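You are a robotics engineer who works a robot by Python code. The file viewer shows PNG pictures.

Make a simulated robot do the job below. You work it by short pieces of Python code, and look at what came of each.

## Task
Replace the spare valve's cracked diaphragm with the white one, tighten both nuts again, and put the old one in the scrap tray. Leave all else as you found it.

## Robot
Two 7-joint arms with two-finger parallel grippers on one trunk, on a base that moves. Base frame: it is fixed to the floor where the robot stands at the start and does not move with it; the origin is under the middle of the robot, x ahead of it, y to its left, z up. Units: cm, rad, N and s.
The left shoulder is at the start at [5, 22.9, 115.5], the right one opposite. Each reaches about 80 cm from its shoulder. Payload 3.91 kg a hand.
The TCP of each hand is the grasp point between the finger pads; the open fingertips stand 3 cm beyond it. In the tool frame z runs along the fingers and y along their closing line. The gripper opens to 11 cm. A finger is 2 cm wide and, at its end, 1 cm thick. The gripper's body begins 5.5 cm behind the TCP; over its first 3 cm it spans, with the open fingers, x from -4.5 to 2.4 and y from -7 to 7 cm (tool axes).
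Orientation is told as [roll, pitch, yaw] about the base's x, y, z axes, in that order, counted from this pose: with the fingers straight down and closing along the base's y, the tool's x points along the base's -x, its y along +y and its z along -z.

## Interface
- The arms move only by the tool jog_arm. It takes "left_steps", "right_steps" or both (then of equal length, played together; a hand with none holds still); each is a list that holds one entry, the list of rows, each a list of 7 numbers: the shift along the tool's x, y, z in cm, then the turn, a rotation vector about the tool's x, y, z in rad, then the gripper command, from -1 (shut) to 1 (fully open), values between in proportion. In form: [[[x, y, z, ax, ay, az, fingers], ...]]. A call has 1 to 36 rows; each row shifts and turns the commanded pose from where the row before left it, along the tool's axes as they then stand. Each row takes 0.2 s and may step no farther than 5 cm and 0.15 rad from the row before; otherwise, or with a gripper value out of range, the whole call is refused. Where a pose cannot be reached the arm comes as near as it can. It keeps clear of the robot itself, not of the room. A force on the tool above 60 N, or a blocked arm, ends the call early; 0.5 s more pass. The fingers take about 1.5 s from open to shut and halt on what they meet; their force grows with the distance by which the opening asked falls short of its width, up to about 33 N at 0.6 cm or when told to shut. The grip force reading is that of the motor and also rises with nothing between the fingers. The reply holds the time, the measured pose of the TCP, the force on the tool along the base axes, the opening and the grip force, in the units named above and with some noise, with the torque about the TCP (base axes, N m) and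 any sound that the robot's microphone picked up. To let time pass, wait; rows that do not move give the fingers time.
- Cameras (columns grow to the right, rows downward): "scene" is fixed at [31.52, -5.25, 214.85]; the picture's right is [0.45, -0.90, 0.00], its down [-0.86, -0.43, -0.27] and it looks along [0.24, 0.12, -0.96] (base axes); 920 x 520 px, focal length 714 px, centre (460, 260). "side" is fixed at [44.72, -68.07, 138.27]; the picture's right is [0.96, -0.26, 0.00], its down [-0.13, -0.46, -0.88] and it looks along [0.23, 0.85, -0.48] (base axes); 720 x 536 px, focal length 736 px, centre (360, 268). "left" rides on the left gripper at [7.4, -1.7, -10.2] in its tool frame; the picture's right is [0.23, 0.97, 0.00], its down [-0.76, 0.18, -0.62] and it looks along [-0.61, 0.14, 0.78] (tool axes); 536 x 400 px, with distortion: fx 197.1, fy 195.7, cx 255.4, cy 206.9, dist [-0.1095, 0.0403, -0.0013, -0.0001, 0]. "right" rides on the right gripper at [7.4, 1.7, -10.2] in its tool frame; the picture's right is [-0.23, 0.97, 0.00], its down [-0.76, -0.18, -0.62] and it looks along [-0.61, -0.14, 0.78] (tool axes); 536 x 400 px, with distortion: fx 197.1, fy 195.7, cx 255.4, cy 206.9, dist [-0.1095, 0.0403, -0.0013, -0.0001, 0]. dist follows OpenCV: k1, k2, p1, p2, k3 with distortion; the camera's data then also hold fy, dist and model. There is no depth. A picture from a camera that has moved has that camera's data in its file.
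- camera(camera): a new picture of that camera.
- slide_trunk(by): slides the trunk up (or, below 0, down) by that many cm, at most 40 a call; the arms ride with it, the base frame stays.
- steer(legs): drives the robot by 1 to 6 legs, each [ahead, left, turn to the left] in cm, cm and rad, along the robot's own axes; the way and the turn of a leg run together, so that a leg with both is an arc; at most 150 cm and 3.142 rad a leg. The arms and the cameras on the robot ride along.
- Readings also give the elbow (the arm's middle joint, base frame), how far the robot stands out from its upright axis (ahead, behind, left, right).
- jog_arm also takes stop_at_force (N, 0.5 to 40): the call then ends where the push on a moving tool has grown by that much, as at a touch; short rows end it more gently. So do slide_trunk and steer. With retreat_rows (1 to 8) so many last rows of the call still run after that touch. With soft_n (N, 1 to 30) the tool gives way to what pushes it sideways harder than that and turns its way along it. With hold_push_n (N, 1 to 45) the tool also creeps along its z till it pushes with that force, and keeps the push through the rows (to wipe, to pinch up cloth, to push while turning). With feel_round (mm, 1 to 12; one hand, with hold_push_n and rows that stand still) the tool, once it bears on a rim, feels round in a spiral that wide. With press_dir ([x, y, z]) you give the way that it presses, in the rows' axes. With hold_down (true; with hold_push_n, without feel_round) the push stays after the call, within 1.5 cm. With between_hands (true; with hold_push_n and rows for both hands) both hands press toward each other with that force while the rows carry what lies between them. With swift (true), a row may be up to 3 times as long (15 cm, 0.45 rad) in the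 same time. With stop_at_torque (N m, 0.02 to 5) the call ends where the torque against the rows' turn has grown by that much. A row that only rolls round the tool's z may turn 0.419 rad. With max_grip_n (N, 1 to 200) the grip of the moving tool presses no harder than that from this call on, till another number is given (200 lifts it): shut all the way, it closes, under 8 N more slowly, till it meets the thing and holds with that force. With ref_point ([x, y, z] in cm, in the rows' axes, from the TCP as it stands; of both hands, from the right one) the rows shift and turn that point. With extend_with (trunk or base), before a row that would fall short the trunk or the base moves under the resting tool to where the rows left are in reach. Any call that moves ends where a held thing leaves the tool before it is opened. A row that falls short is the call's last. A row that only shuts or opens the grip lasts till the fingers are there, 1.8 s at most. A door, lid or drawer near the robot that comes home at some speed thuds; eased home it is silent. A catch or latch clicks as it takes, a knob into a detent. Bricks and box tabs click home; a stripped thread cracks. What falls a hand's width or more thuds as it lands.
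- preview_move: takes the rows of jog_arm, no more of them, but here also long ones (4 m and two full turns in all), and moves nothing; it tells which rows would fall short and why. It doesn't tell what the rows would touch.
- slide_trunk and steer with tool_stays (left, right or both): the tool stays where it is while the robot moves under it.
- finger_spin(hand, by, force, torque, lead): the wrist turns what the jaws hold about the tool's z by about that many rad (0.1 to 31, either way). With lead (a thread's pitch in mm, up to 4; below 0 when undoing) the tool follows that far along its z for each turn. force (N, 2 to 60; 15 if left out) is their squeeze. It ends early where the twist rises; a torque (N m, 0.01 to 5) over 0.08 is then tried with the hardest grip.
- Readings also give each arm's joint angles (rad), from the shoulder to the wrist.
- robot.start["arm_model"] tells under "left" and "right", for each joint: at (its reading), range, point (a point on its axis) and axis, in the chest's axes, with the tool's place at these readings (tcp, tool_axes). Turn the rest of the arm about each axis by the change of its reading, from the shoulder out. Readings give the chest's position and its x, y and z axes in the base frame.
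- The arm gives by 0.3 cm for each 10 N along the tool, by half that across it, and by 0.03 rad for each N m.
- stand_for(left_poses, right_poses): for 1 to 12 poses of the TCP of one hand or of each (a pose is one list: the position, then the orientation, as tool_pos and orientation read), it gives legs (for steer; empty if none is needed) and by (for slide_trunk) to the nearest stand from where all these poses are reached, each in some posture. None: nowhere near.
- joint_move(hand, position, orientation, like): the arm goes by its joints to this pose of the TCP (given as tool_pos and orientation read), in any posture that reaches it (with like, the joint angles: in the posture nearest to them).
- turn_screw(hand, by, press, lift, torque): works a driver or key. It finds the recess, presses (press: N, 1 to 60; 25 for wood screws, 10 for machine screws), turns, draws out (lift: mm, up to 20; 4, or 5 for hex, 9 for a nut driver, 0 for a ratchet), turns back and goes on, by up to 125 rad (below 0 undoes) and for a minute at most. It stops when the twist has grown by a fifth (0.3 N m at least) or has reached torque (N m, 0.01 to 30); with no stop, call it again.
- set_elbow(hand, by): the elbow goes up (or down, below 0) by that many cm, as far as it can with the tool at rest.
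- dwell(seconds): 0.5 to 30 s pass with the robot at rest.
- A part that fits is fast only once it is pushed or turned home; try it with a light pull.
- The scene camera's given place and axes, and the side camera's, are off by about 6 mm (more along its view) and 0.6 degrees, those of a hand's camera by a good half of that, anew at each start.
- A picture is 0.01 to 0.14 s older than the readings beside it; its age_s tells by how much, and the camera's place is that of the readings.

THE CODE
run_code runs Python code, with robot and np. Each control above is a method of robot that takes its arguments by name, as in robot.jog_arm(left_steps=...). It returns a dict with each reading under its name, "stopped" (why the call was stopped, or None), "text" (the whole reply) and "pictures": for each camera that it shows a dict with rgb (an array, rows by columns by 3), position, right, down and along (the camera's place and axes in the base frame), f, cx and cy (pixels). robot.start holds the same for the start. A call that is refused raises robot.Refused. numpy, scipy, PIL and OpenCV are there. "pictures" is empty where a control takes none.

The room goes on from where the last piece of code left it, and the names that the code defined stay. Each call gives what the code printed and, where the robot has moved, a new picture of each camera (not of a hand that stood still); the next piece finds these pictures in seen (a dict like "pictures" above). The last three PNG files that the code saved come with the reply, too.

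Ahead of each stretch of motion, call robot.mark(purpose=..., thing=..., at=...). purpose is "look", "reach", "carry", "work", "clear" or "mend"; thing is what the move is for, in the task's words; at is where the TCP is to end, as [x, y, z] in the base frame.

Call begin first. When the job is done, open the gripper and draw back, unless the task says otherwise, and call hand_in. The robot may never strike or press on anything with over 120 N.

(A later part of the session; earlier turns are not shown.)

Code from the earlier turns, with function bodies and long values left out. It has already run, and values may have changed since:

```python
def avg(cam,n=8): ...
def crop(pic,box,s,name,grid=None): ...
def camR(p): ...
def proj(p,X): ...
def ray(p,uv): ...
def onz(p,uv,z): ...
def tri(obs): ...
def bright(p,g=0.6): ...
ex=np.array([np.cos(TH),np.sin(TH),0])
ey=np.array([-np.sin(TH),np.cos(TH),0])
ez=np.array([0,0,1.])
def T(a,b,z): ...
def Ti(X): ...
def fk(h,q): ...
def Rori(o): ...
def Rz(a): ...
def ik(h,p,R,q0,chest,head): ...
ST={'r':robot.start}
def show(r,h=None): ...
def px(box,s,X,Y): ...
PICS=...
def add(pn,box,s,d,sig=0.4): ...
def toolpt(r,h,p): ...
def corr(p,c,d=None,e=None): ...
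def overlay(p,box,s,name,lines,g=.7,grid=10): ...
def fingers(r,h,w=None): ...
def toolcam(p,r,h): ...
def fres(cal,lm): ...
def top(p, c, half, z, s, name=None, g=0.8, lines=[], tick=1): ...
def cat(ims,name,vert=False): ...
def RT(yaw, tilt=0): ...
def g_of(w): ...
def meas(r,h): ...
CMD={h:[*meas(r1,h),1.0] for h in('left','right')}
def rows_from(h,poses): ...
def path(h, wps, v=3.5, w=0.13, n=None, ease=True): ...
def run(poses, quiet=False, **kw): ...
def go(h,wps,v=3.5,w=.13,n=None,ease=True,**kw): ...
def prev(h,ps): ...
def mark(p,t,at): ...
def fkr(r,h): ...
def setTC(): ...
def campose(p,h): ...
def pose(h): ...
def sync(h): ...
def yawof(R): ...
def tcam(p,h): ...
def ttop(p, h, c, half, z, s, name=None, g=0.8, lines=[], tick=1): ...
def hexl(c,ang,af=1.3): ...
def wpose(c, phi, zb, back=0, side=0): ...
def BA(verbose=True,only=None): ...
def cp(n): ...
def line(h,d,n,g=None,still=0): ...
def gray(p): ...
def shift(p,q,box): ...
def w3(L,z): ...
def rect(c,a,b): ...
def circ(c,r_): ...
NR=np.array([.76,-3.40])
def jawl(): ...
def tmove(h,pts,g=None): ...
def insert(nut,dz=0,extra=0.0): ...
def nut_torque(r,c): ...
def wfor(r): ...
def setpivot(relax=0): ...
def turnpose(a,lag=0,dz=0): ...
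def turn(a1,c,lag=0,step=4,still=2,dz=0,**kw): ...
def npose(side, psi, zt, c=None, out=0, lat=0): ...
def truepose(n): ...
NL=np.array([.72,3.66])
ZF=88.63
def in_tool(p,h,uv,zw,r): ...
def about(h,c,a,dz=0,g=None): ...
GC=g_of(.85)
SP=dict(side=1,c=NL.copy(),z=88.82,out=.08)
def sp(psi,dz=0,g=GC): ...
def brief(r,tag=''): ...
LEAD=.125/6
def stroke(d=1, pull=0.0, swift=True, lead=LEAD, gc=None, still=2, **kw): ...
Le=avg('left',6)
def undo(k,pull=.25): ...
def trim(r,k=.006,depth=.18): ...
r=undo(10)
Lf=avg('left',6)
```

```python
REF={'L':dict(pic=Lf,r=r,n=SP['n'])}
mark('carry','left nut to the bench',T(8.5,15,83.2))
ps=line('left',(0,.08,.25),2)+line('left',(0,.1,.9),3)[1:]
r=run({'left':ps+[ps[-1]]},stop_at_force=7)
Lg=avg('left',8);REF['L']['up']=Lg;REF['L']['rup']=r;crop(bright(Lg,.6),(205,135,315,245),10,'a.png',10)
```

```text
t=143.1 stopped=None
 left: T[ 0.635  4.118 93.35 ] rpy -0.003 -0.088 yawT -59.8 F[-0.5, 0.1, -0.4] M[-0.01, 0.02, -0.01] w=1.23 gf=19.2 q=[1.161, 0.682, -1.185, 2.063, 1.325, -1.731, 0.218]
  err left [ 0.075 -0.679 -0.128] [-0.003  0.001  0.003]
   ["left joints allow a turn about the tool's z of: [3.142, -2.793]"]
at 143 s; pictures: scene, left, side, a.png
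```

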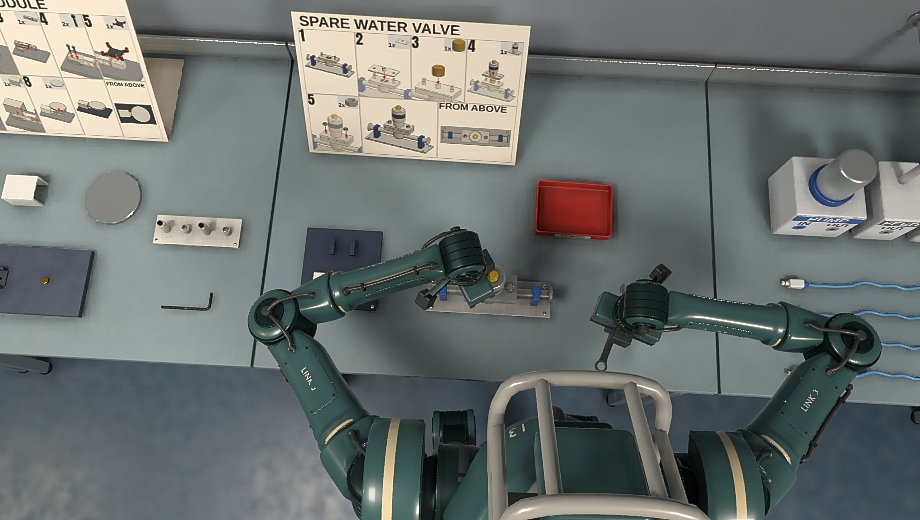

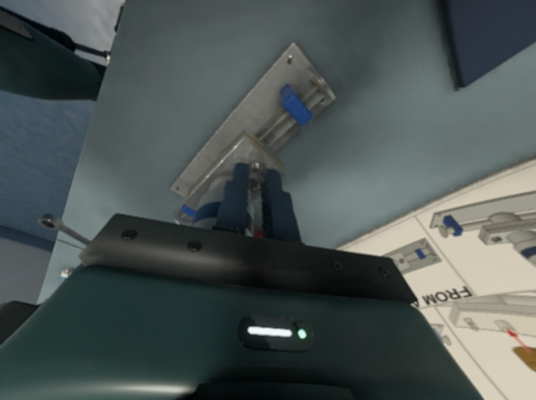

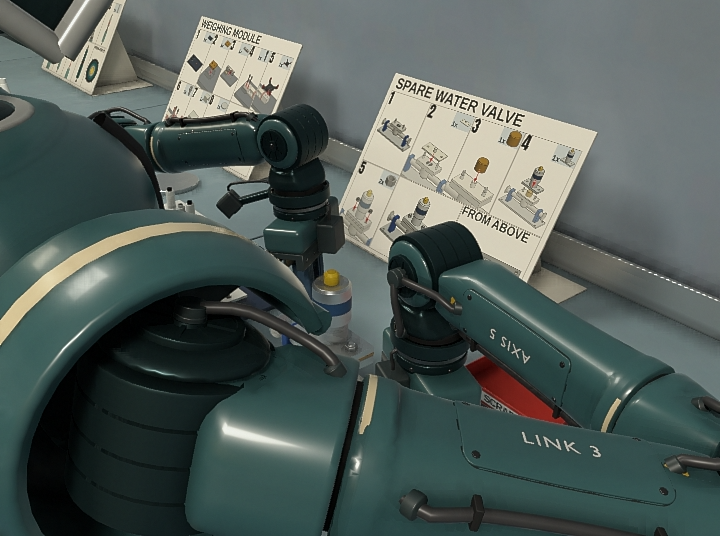

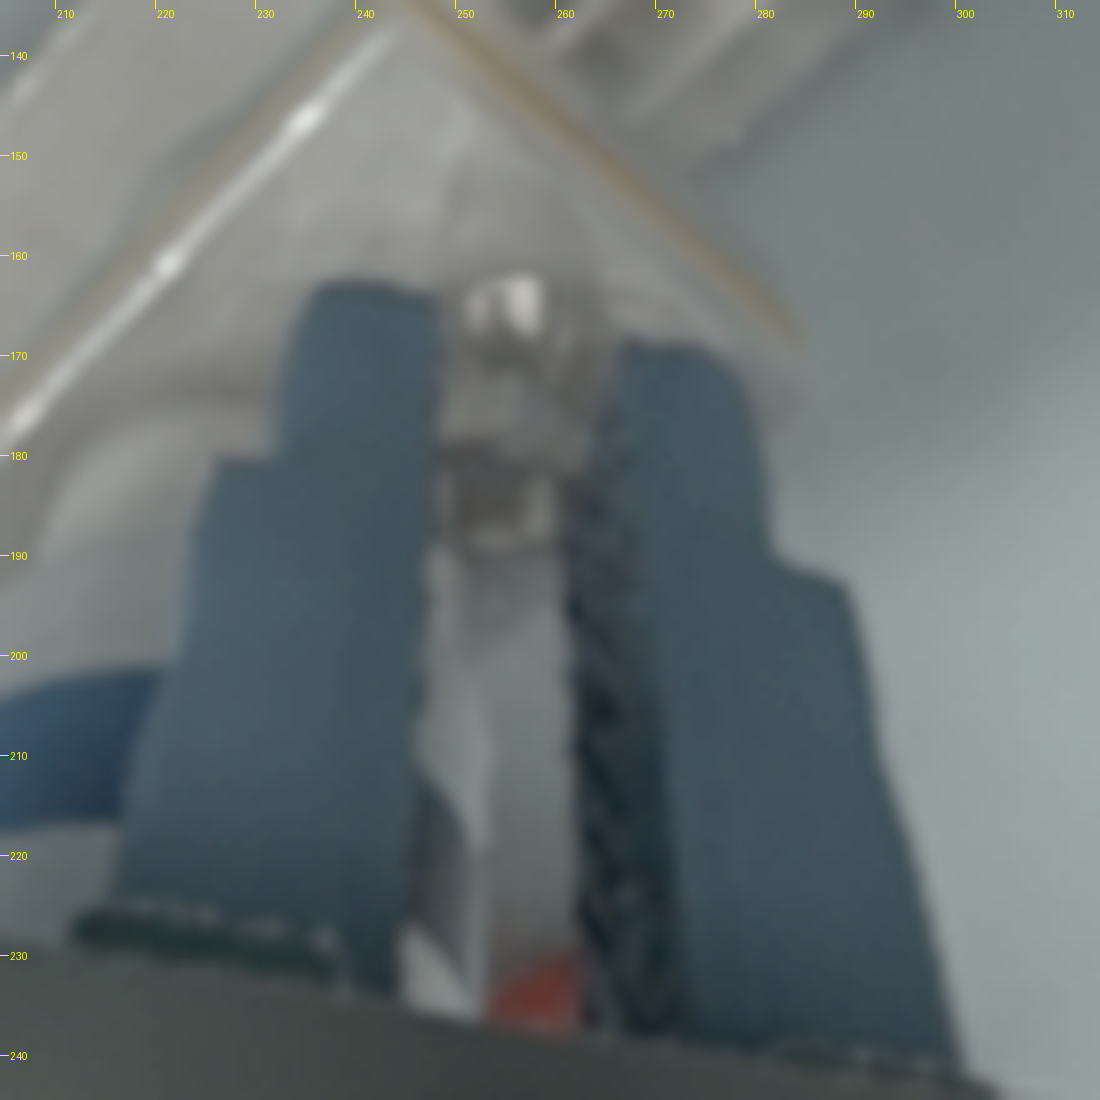

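```python
def resync(h,R=None):
    r=ST['r'];a,Rm=meas(r,h);b,_=pose(h);CMD[h][0]=.65*a+.35*b
    if R is not None: CMD[h][1]=R
def touch_down(h,dist,step=.07,f=3.0,g=None):
    n=int(np.ceil(dist/step));return run({h:line(h,(0,0,-dist),n,g)},stop_at_force=f)
resync('left')
SPOT={'L':np.array([8.5,15.5]),'R':np.array([8.5,10.5])}
ps=path('left',[(*npose(1,20,90.8,c=(2.2,6.5)),GC),(*npose(1,0,87,c=(8.0,14.5)),GC),(*npose(1,0,80.55,c=SPOT['L']),GC)],v=2.2)
r=run({'left':ps})
r=touch_down('left',.7,.09,3.5)
Lh=avg('left',6);crop(bright(Lh,.6),(205,135,315,245),10,'a.png',10)
```

```text
t=145.8 stopped=None
 left: T[ 8.24  16.242 83.4  ] rpy -0.001 -0.088 yawT -89.8 F[-0.2, -1.1, -0.4] M[0.01, -0.02, 0.03] w=1.23 gf=19.9 q=[1.016, 0.843, -1.223, 1.653, 1.274, -1.463, -0.841]
  err left [-0.26   0.062 -0.102] [-0.001  0.001  0.003]
   ["left joints allow a turn about the tool's z of: [2.094, -4.189]"]
t=147.6 stopped=stopped in row 6 (left hand): the force on the tool changed by as much as was asked; the commanded pose now lies on the row's line, as far along as the tool got
 left: T[ 8.452 16.378 83.1  ] rpy -0.001 -0.088 yawT -89.8 F[-0.2, 0.7, -0.3] M[-0.02, 0.02, -0.01] w=1.23 gf=19.3 q=[1.014, 0.84, -1.223, 1.646, 1.271, -1.459, -0.845]
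  err left [-0.048  0.198  0.298] [-0.001  0.001  0.003]
   ["left joints allow a turn about the tool's z of: [2.094, -4.189]", "stopped in row 6 (left hand): the force on the tool changed by as much as was asked; the commanded pose now lies on the row's line, as far along as the tool got"]
at 148 s; pictures: scene, left, side, a.png
```

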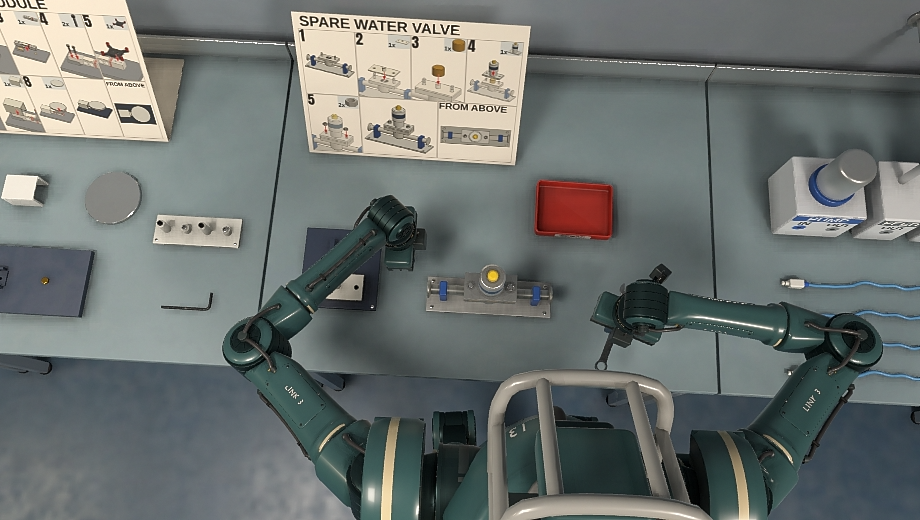

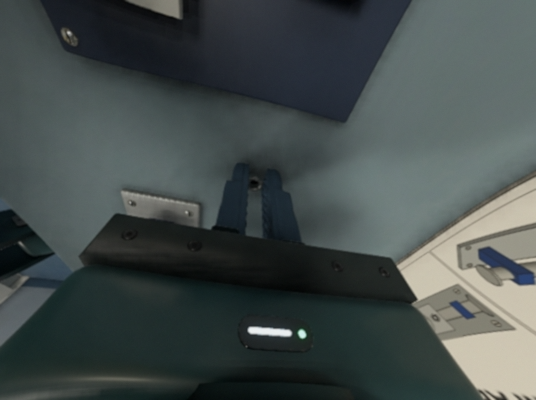

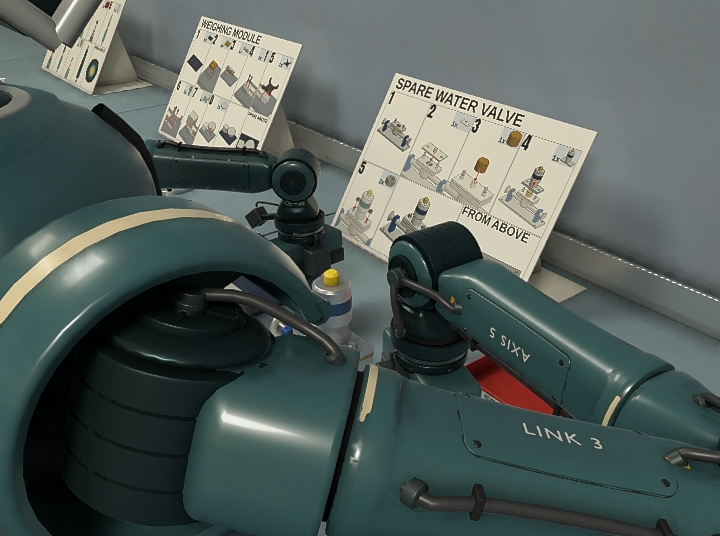

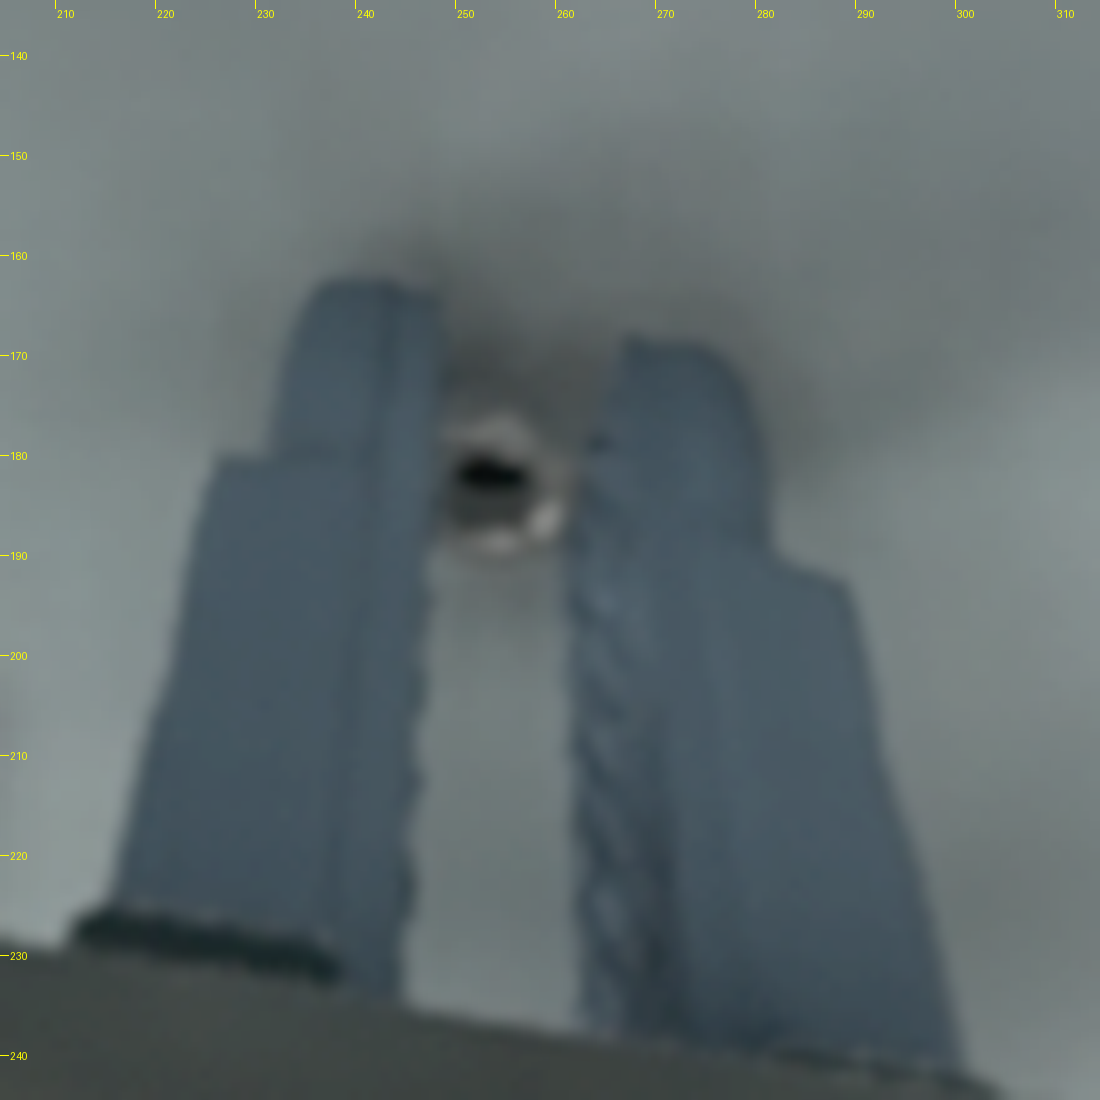

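```python
REF['L']['table']=dict(pic=Lh,r=r)
NR=np.array([.76,-3.39])
mark('reach','right nut',npose(-1,-6,ZF+.27)[0])
p,R,_=CMD['left'];R=RT(-90,-5);CMD['left'][1]=R
ps=[(p,R,g_of(2.4))]
c0=list(CMD['left']);CMD['left']=list(ps[-1])
ps+=path('left',[(p+2.2*ez,R,None),(T(8.3,7,93.3),RT(-90),None),(T(6,-5.2,93.8),RT(-94,4),None),(*npose(-1,-6,ZF+1.25,out=1.3),None)],v=2.4)
CMD['left']=c0
r=run({'left':ps});print(Ti(pose('left')[0]))
L3=avg('left',8);PICS['L3']=(L3,'left');R9=avg('right',8);PICS['R9']=(R9,'right')
crop(bright(R9,.7),(0,190,110,290),10,'b.png',10)
overlay(corr(L3,'left'),(160,40,360,250),5,'a.png',[w3(circ(NR,.4),89.4),w3(circ(NL,.4),89.4),w3(rect((.78,.13),2.5,4.8),ZF)])
```

```text
t=151.6 stopped=None
 left: T[ 0.588 -5.37  92.8  ] rpy 0.005 0.087 yawT -95.8 F[0.1, 0.1, -0.5] M[0.01, 0.01, 0.04] w=2.45 gf=0.1 q=[1.353, 0.312, -1.454, 1.836, 1.361, -1.758, -0.197]
  err left [ 0.035 -0.011 -0.032] [ 0.001 -0.005  0.003]
   ["left joints allow a turn about the tool's z of: [2.793, -3.142]"]
[ 0.32  -5.397 92.793]
at 152 s; pictures: scene, left, side, b.png, a.png
```

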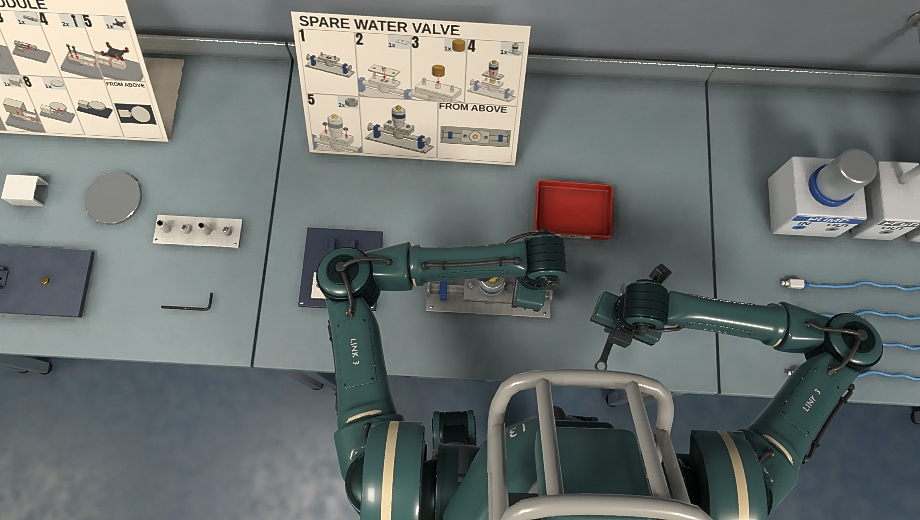

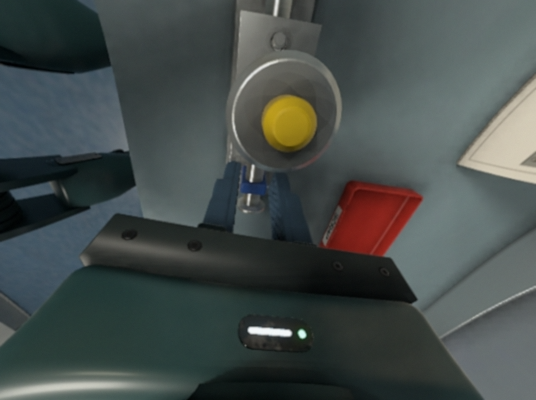

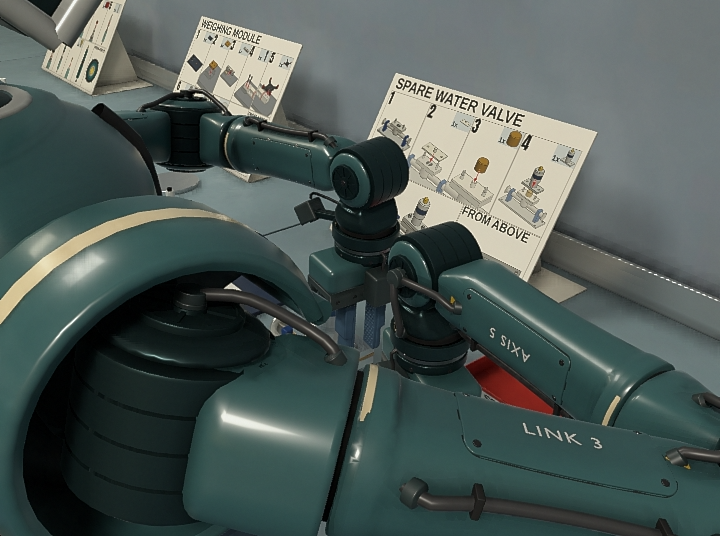

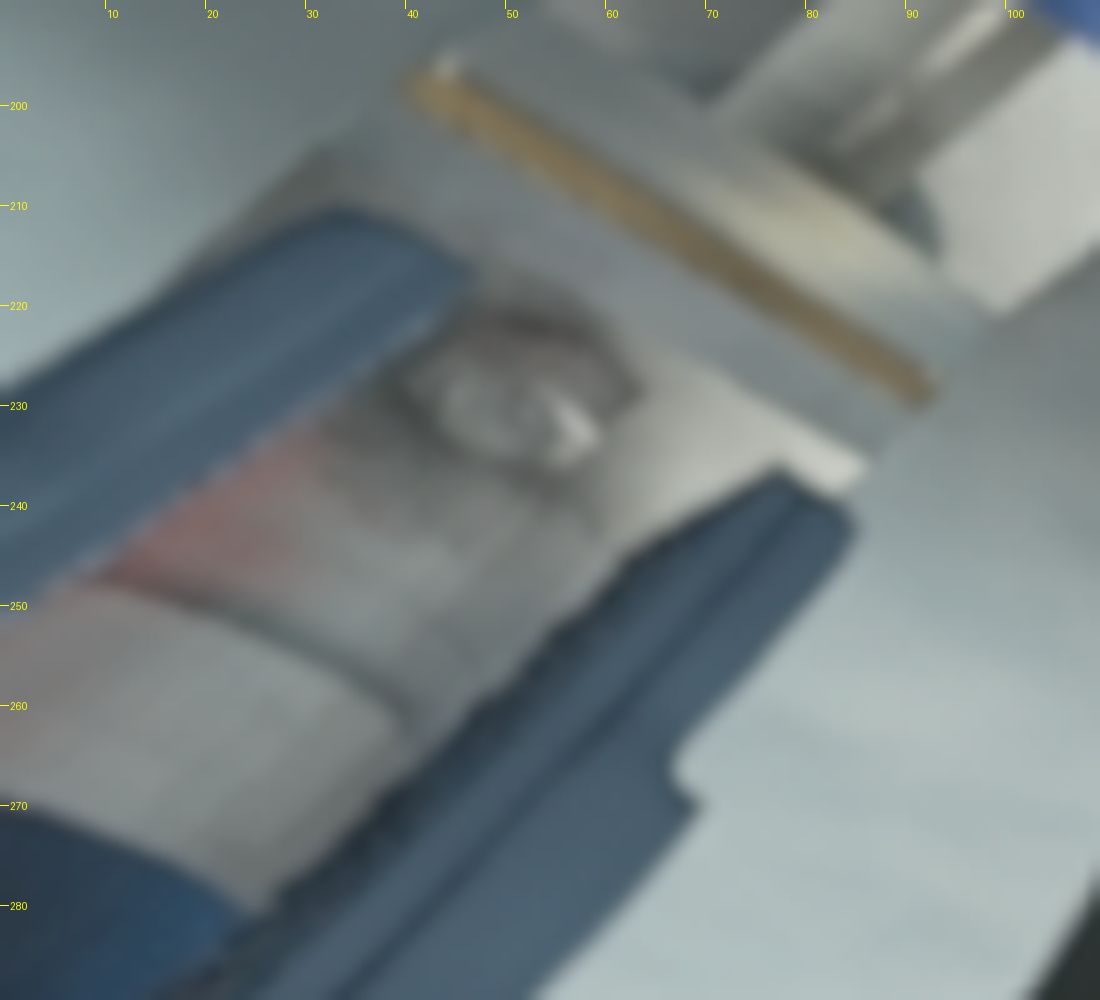

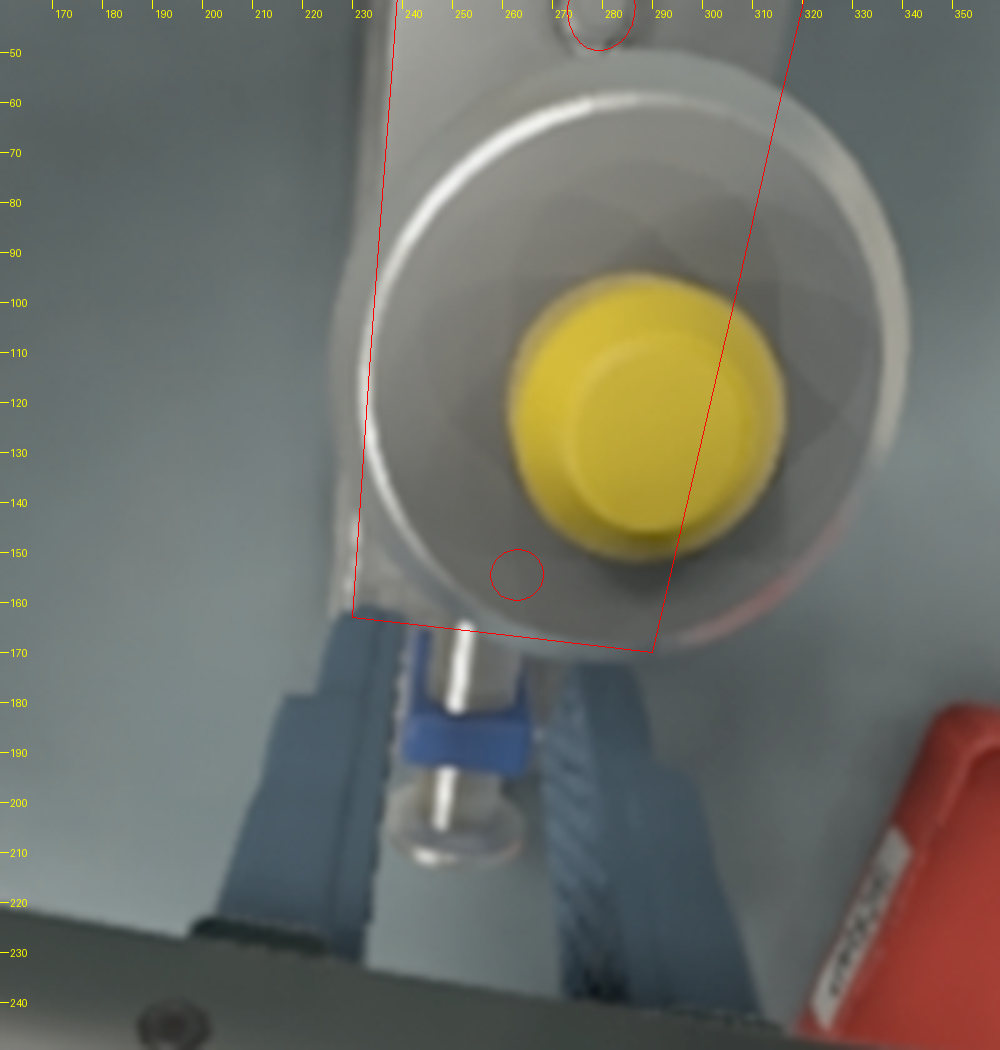

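```python
SP=dict(side=-1,c=NR+np.array([.05,0]),z=ZF+.3,out=.03,n=1)
ps=path('left',[(*npose(-1,-6,ZF+.55,SP['c'],out=.6),g_of(2.2)),sp(-6,0,g_of(2.2))],v=.6)
r=run({'left':ps+[ps[-1]]},stop_at_force=5)
if not r['stopped']:
    mark('work','right nut: undo with the fingers',CMD['left'][0])
    ps=[sp(-6)]+[sp(a,.012*(a+6)/36) for a in np.linspace(-6,30,7)[1:]]
    r=run({'left':ps+[ps[-1]]*2},quiet=True);brief(r)
Ra=avg('right',6);crop(bright(Ra,.7),(0,190,110,290),10,'b.png',10)
```

```text
t=152.9 stopped=None
 left: T[ 0.737 -4.148 91.97 ] rpy 0.003 0.087 yawT -95.8 F[-0.4, 0.6, 0.4] M[0.0, -0.02, 0.0] w=2.19 gf=0.1 q=[1.335, 0.353, -1.463, 1.848, 1.342, -1.738, -0.222]
  err left [ 0.001 -0.052  0.088] [ 0.001 -0.003  0.003]
   ["left joints allow a turn about the tool's z of: [2.793, -3.316]"]
 t=155.2 psi=30.3 F=(0.1,3.8,0.5) Mz=0.0 w=1.24 gf=18.0 z=91.96 e=[ 0.12 -0.12  0.07] wr=1.25
at 155 s; pictures: scene, left, side, b.png
```

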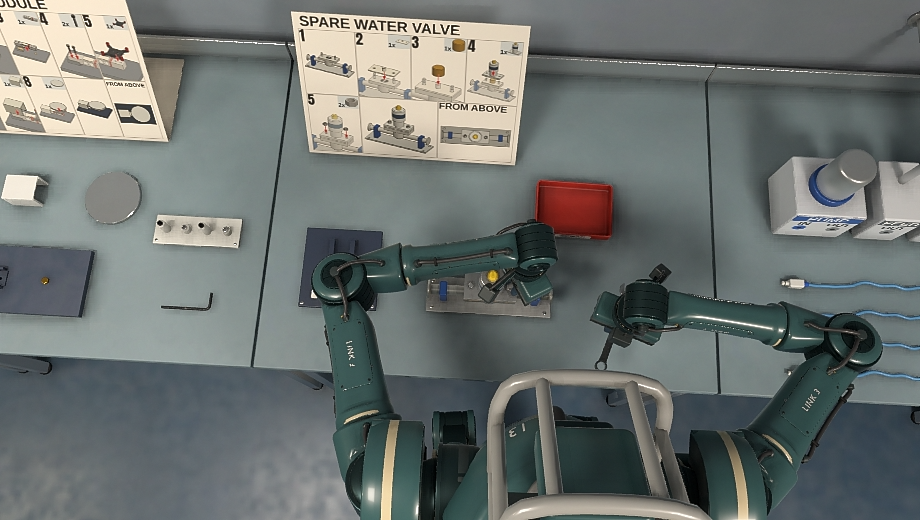

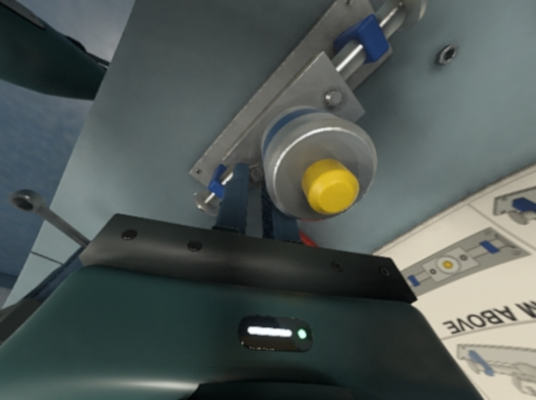

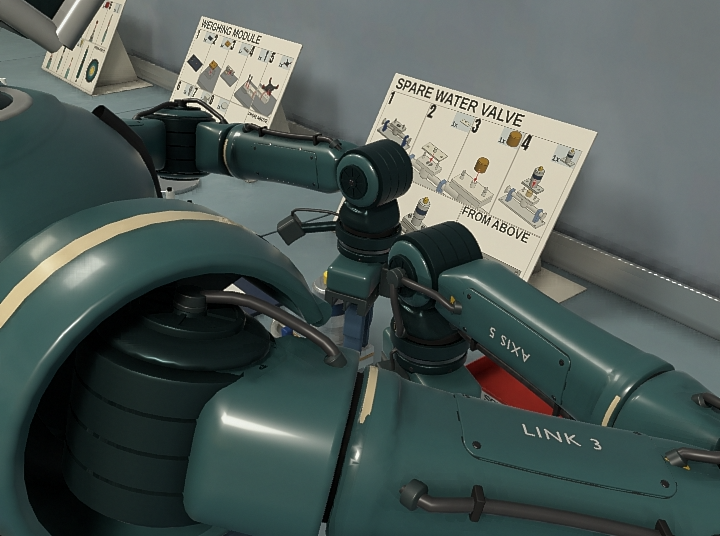

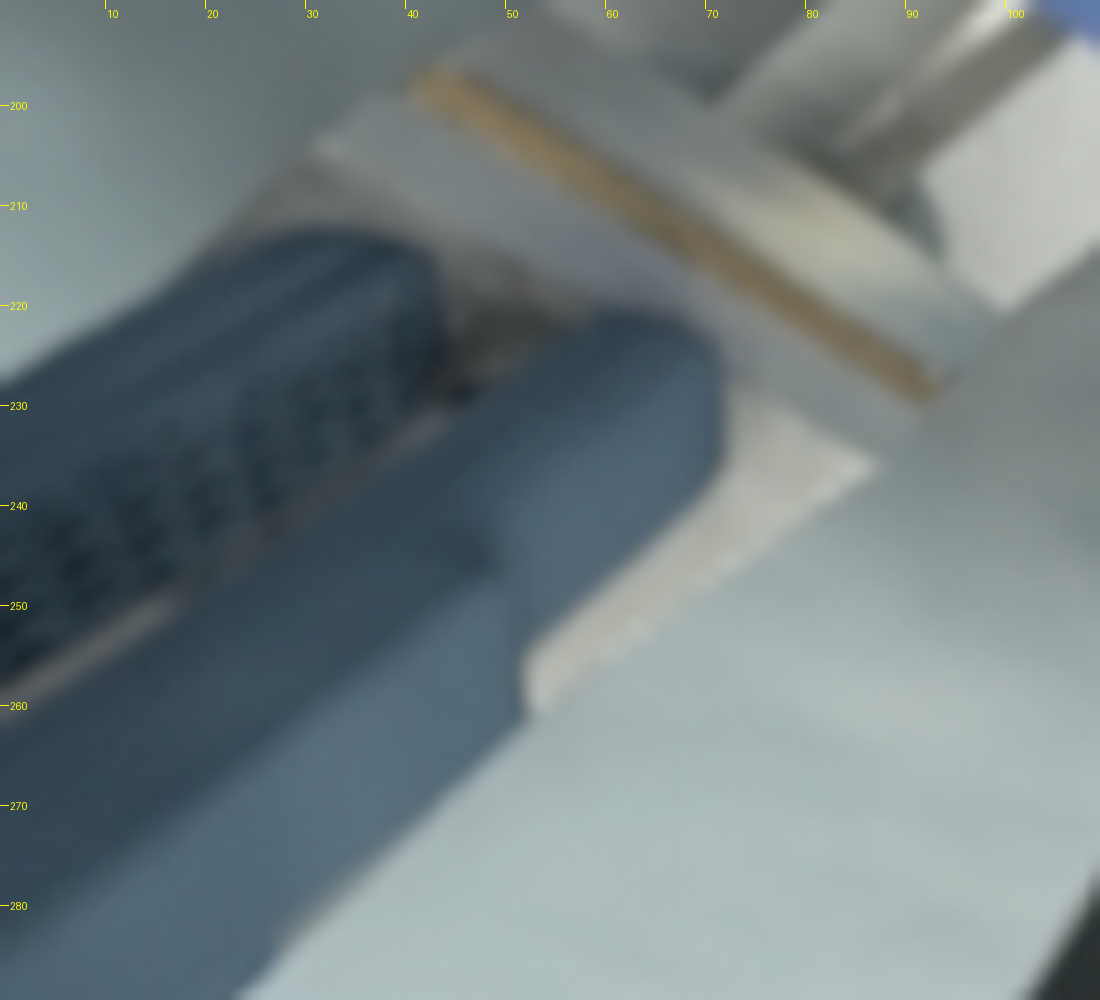

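```python
trim(r)
while SP['n']<18:
    r=stroke(1,0,still=1)
    if r['stopped'] or r['left_grip_width']<1.1 or np.linalg.norm(r['left_force'])>14: break
    trim(r)
print(SP)
Li=avg('left',6);crop(bright(Li,.6),(205,135,315,245),10,'a.png',10)
```

```text
n=2 t=158.2 psi=30.5 F=(3.2,2.0,2.1) Mz=-0.05 w=1.23 gf=20.3 z=92.00 e=[ 0.11 -0.16  0.16] wr=1.25 
n=3 t=162.0 psi=30.5 F=(-1.0,1.2,3.3) Mz=0.01 w=1.24 gf=19.7 z=91.76 e=[-0.07  0.07 -0.03] wr=1.25 
n=4 t=165.0 psi=30.3 F=(1.0,2.8,-2.2) Mz=-0.01 w=1.24 gf=20.1 z=91.77 e=[-0.12  0.13 -0.07] wr=1.25 
n=5 t=168.5 psi=30.3 F=(1.9,-0.2,-1.2) Mz=-0.04 w=1.23 gf=21.6 z=91.92 e=[0.14 0.04 0.04] wr=1.25 
n=6 t=171.5 psi=30.2 F=(4.3,-1.9,-1.1) Mz=-0.02 w=1.23 gf=20.2 z=91.89 e=[-0.03 -0.04  0.  ] wr=1.25 
n=7 t=175.0 psi=29.9 F=(-0.8,1.1,-0.9) Mz=-0.01 w=1.24 gf=19.8 z=91.88 e=[-0.04 -0.03 -0.03] wr=1.25 
n=8 t=178.5 psi=30.3 F=(0.2,6.1,0.3) Mz=-0.05 w=1.24 gf=17.6 z=91.90 e=[-0.05 -0.01 -0.04] wr=1.25 
n=9 t=182.2 psi=30.4 F=(0.7,0.7,1.9) Mz=-0.02 w=1.23 gf=17.9 z=92.09 e=[-0.02 -0.18  0.12] wr=1.25 
n=10 t=185.3 psi=30.3 F=(-0.8,2.9,0.3) Mz=-0.01 w=1.24 gf=19.1 z=91.97 e=[ 0.09 -0.1   0.03] wr=1.25 
n=11 t=188.4 psi=30.3 F=(-0.5,2.6,-0.5) Mz=-0.01 w=1.24 gf=20.1 z=91.77 e=[ 0.   -0.27 -0.19] wr=1.25 
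n=12 t=191.7 psi=30.3 F=(2.9,3.2,0.1) Mz=-0.06 w=1.23 gf=19.4 z=92.06 e=[ 0.09 -0.3   0.01] wr=1.25 
n=13 t=195.2 psi=30.3 F=(0.8,1.7,-0.1) Mz=-0.03 w=1.24 gf=20.1 z=91.93 e=[ 0.04 -0.3  -0.12] wr=1.25 
n=14 t=198.3 psi=30.3 F=(2.5,-0.2,-0.2) Mz=0.0 w=1.24 gf=20.2 z=92.10 e=[ 0.07 -0.24 -0.01] wr=1.25 
n=15 t=201.4 psi=30.2 F=(2.5,-2.2,0.8) Mz=-0.03 w=1.24 gf=20.1 z=92.07 e=[ 0.01 -0.35 -0.05] wr=1.25 
n=16 t=204.5 psi=30.1 F=(1.0,2.4,0.7) Mz=-0.06 w=1.24 gf=17.3 z=92.02 e=[ 0.05 -0.25 -0.12] wr=1.25 
n=17 t=207.8 psi=30.1 F=(-2.9,0.9,0.5) Mz=-0.02 w=1.24 gf=17.1 z=92.02 e=[ 0.06 -0.29 -0.17] wr=1.25 
n=18 t=211.2 psi=30.2 F=(0.6,0.2,-0.5) Mz=0.01 w=1.24 gf=19.8 z=92.07 e=[ 0.05 -0.24 -0.17] wr=1.25 
{'side': -1, 'c': array([ 0.904, -3.227]), 'z': np.float64(89.31123333333323), 'out': np.float64(-0.1449365259996876), 'n': 18, 'x': -0.44}
at 211 s; pictures: scene, side, a.png
```

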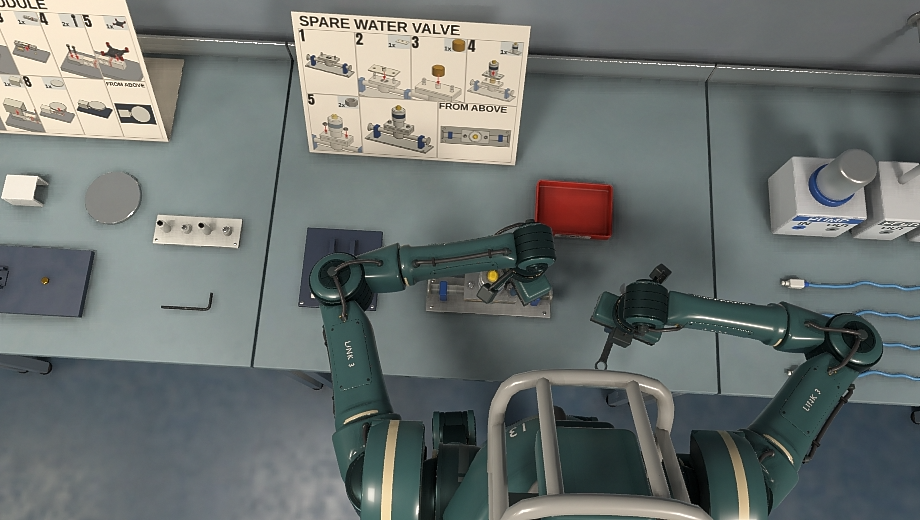

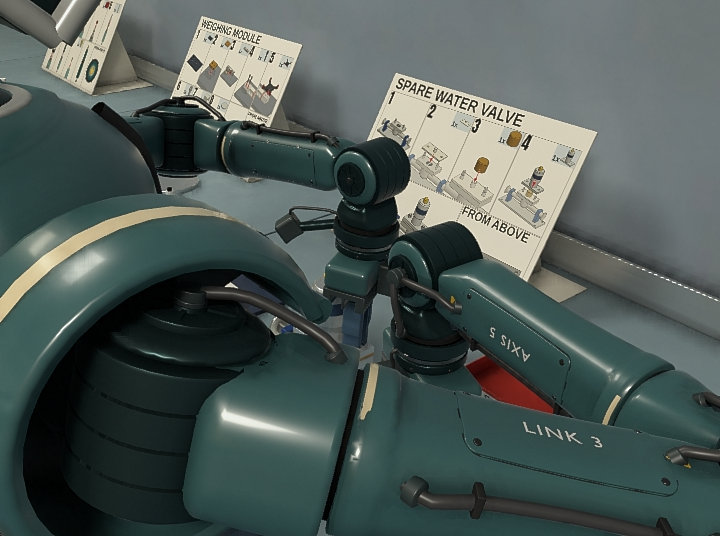

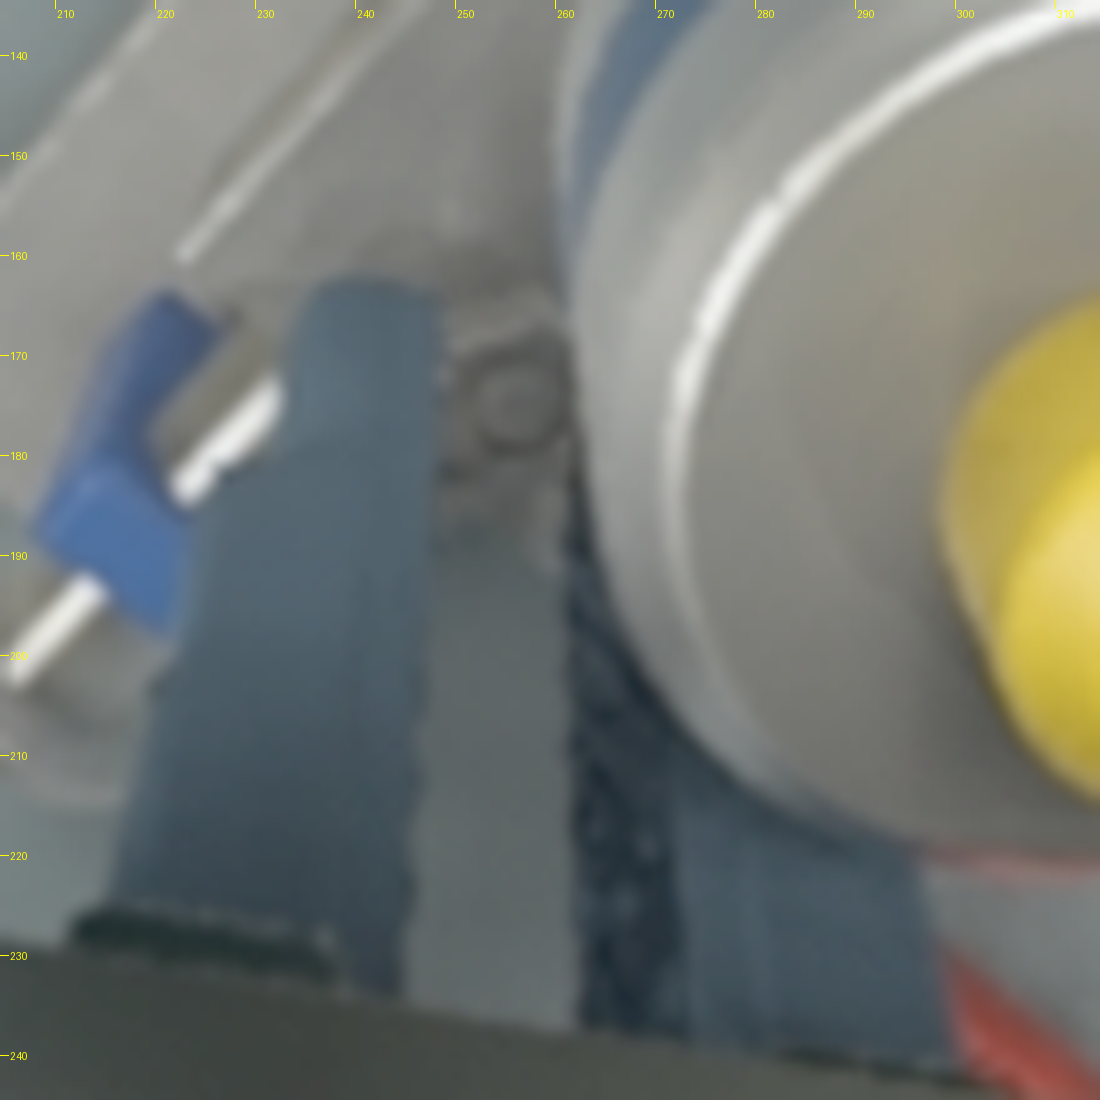

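```python
r=undo(10);print(SP)
Lj=avg('left',8);crop(bright(Lj,.6),(205,135,315,245),10,'a.png',10)
```

```text
n=19 t=214.7 psi=30.1 F=(1.2,-0.1,-8.3) Mz=0.0 w=1.24 gf=17.4 z=92.08 e=[ 0.05 -0.19 -0.45] wr=1.25 
n=20 t=218.4 psi=30.5 F=(2.8,2.0,-8.0) Mz=-0.07 w=1.23 gf=20.2 z=92.12 e=[ 0.04 -0.19 -0.46] wr=1.25 
n=21 t=222.2 psi=30.4 F=(-2.6,1.3,-6.8) Mz=0.0 w=1.23 gf=20.1 z=92.24 e=[-0.05 -0.16 -0.38] wr=1.25 
n=22 t=226.0 psi=30.1 F=(0.2,0.0,-9.0) Mz=0.04 w=1.23 gf=19.1 z=92.25 e=[-0.06 -0.12 -0.38] wr=1.25 
n=23 t=229.8 psi=30.2 F=(-0.3,1.3,-5.3) Mz=0.0 w=1.22 gf=22.7 z=92.37 e=[-0.03 -0.25 -0.27] wr=1.25 
n=24 t=233.7 psi=30.1 F=(2.3,-0.0,-8.1) Mz=0.02 w=1.25 gf=17.5 z=92.38 e=[ 0.01 -0.24 -0.24] wr=1.25 
n=25 t=237.4 psi=30.2 F=(0.1,-0.0,0.6) Mz=-0.01 w=1.24 gf=20.5 z=92.56 e=[-0.01 -0.33 -0.04] wr=1.25 
{'side': -1, 'c': array([ 0.926, -3.199]), 'z': np.float64(89.39389166666655), 'out': np.float64(-0.07217537774556763), 'n': 25, 'x': -0.48}
at 237 s; pictures: scene, left, side, a.png
```

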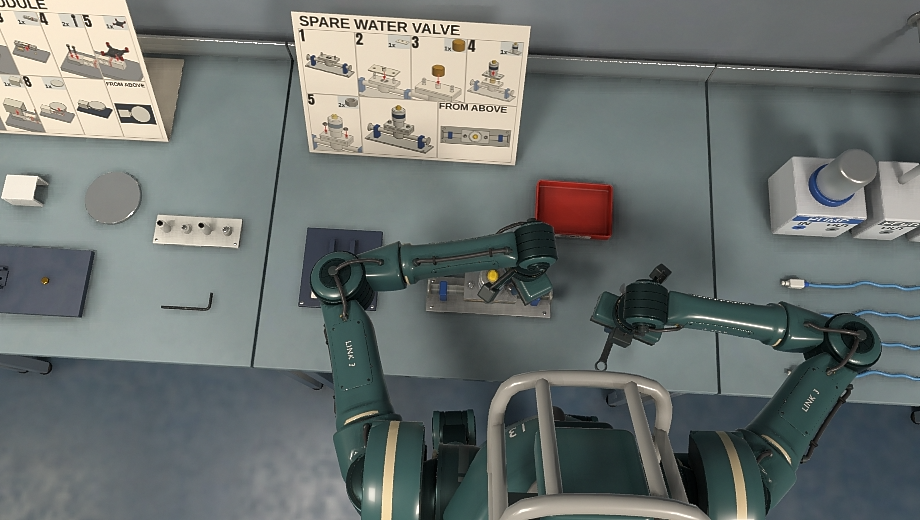

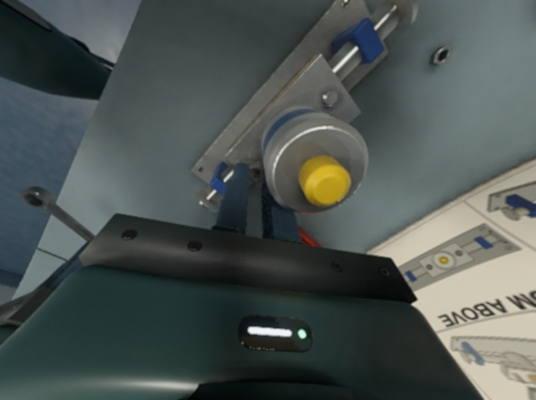

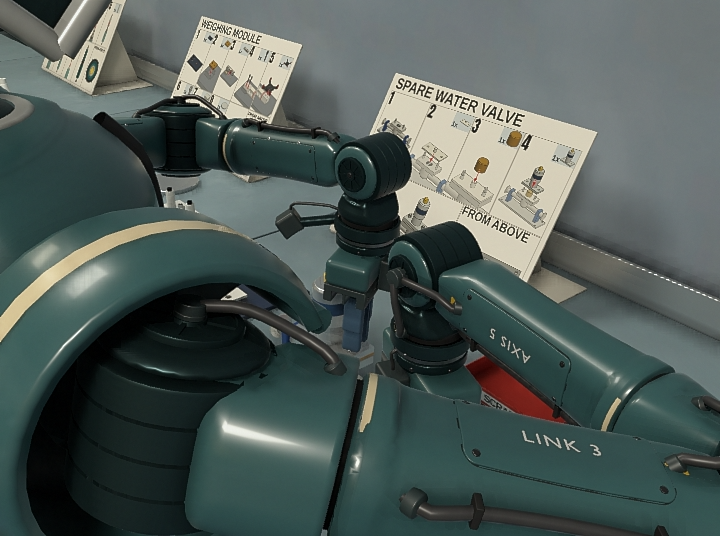

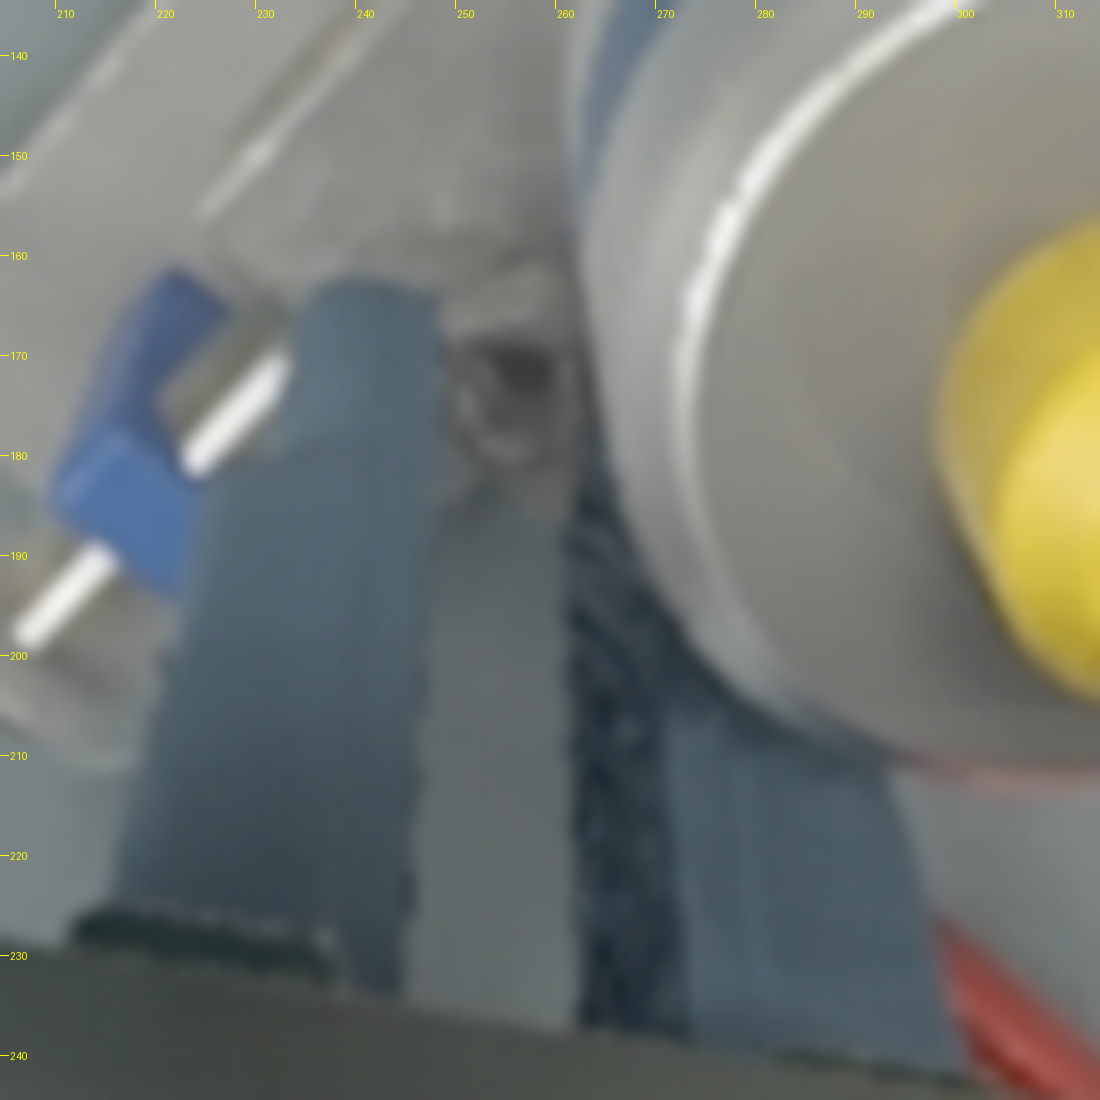

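```python
REF['R']=dict(pic=Lj,r=r,n=SP['n'])
mark('carry','right nut to the bench',npose(-1,0,80.2,c=SPOT['R'])[0])
ps=line('left',(0,0,.9),3)
r=run({'left':ps},stop_at_force=7)
Lk=avg('left',8);REF['R']['up']=Lk;REF['R']['rup']=r;crop(bright(Lk,.6),(205,135,315,245),10,'a.png',10)
if not r['stopped'] and r['left_grip_width']>1.1:
    resync('left')
    ps=path('left',[(*npose(-1,20,90.8,c=(1.6,-4.8)),GC),(*npose(-1,5,90.9,c=(7.5,-3.5)),GC),(*npose(-1,0,90.2,c=(8.5,7.5)),GC),(*npose(-1,0,86,c=(8.5,10.3)),GC),(*npose(-1,0,80.55,c=SPOT['R']),GC)],v=2.4)
    r=run({'left':ps})
    r=touch_down('left',.7,.09,3.5)
    Lh=avg('left',6);crop(bright(Lh,.6),(205,135,315,245),10,'b.png',10);REF['R']['table']=dict(pic=Lh,r=r)
```

```text
t=238.5 stopped=None
 left: T[ 1.156 -4.112 93.61 ] rpy -0.001 0.089 yawT -59.8 F[0.3, 1.5, -0.5] M[0.02, -0.01, 0.01] w=1.24 gf=20.1 q=[1.417, 0.354, -1.47, 1.808, 1.475, -1.733, 0.38]
  err left [-0.074 -0.387  0.114] [0.    0.002 0.003]
   ["left joints allow a turn about the tool's z of: [3.316, -2.618]"]
t=241.9 stopped=None
 left: T[ 8.502  9.999 83.21 ] rpy 0.000 0.087 yawT -90.0 F[-0.2, -0.2, -0.8] M[0.0, 0.03, 0.04] w=1.24 gf=19.5 q=[1.262, 0.644, -1.569, 1.63, 1.264, -1.477, -0.579]
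  err left [ 0.002  0.179 -0.292] [-0. -0. -0.]
   ["left joints allow a turn about the tool's z of: [2.443, -3.665]"]
t=243.8 stopped=stopped in row 7 (left hand): the force on the tool changed by as much as was asked; the commanded pose now lies on the row's line, as far along as the tool got
 left: T[ 8.59   9.874 83.16 ] rpy -0.002 0.085 yawT -90.0 F[0.4, -0.8, 0.3] M[0.03, 0.02, 0.0] w=1.24 gf=19.2 q=[1.283, 0.641, -1.597, 1.628, 1.279, -1.461, -0.574]
  err left [0.09  0.054 0.358] [-0.003  0.001 -0.   ]
   ["left joints allow a turn about the tool's z of: [2.443, -3.665]", "stopped in row 7 (left hand): the force on the tool changed by as much as was asked; the commanded pose now lies on the row's line, as far along as the tool got"]
at 244 s; pictures: scene, left, side, a.png, b.png
```

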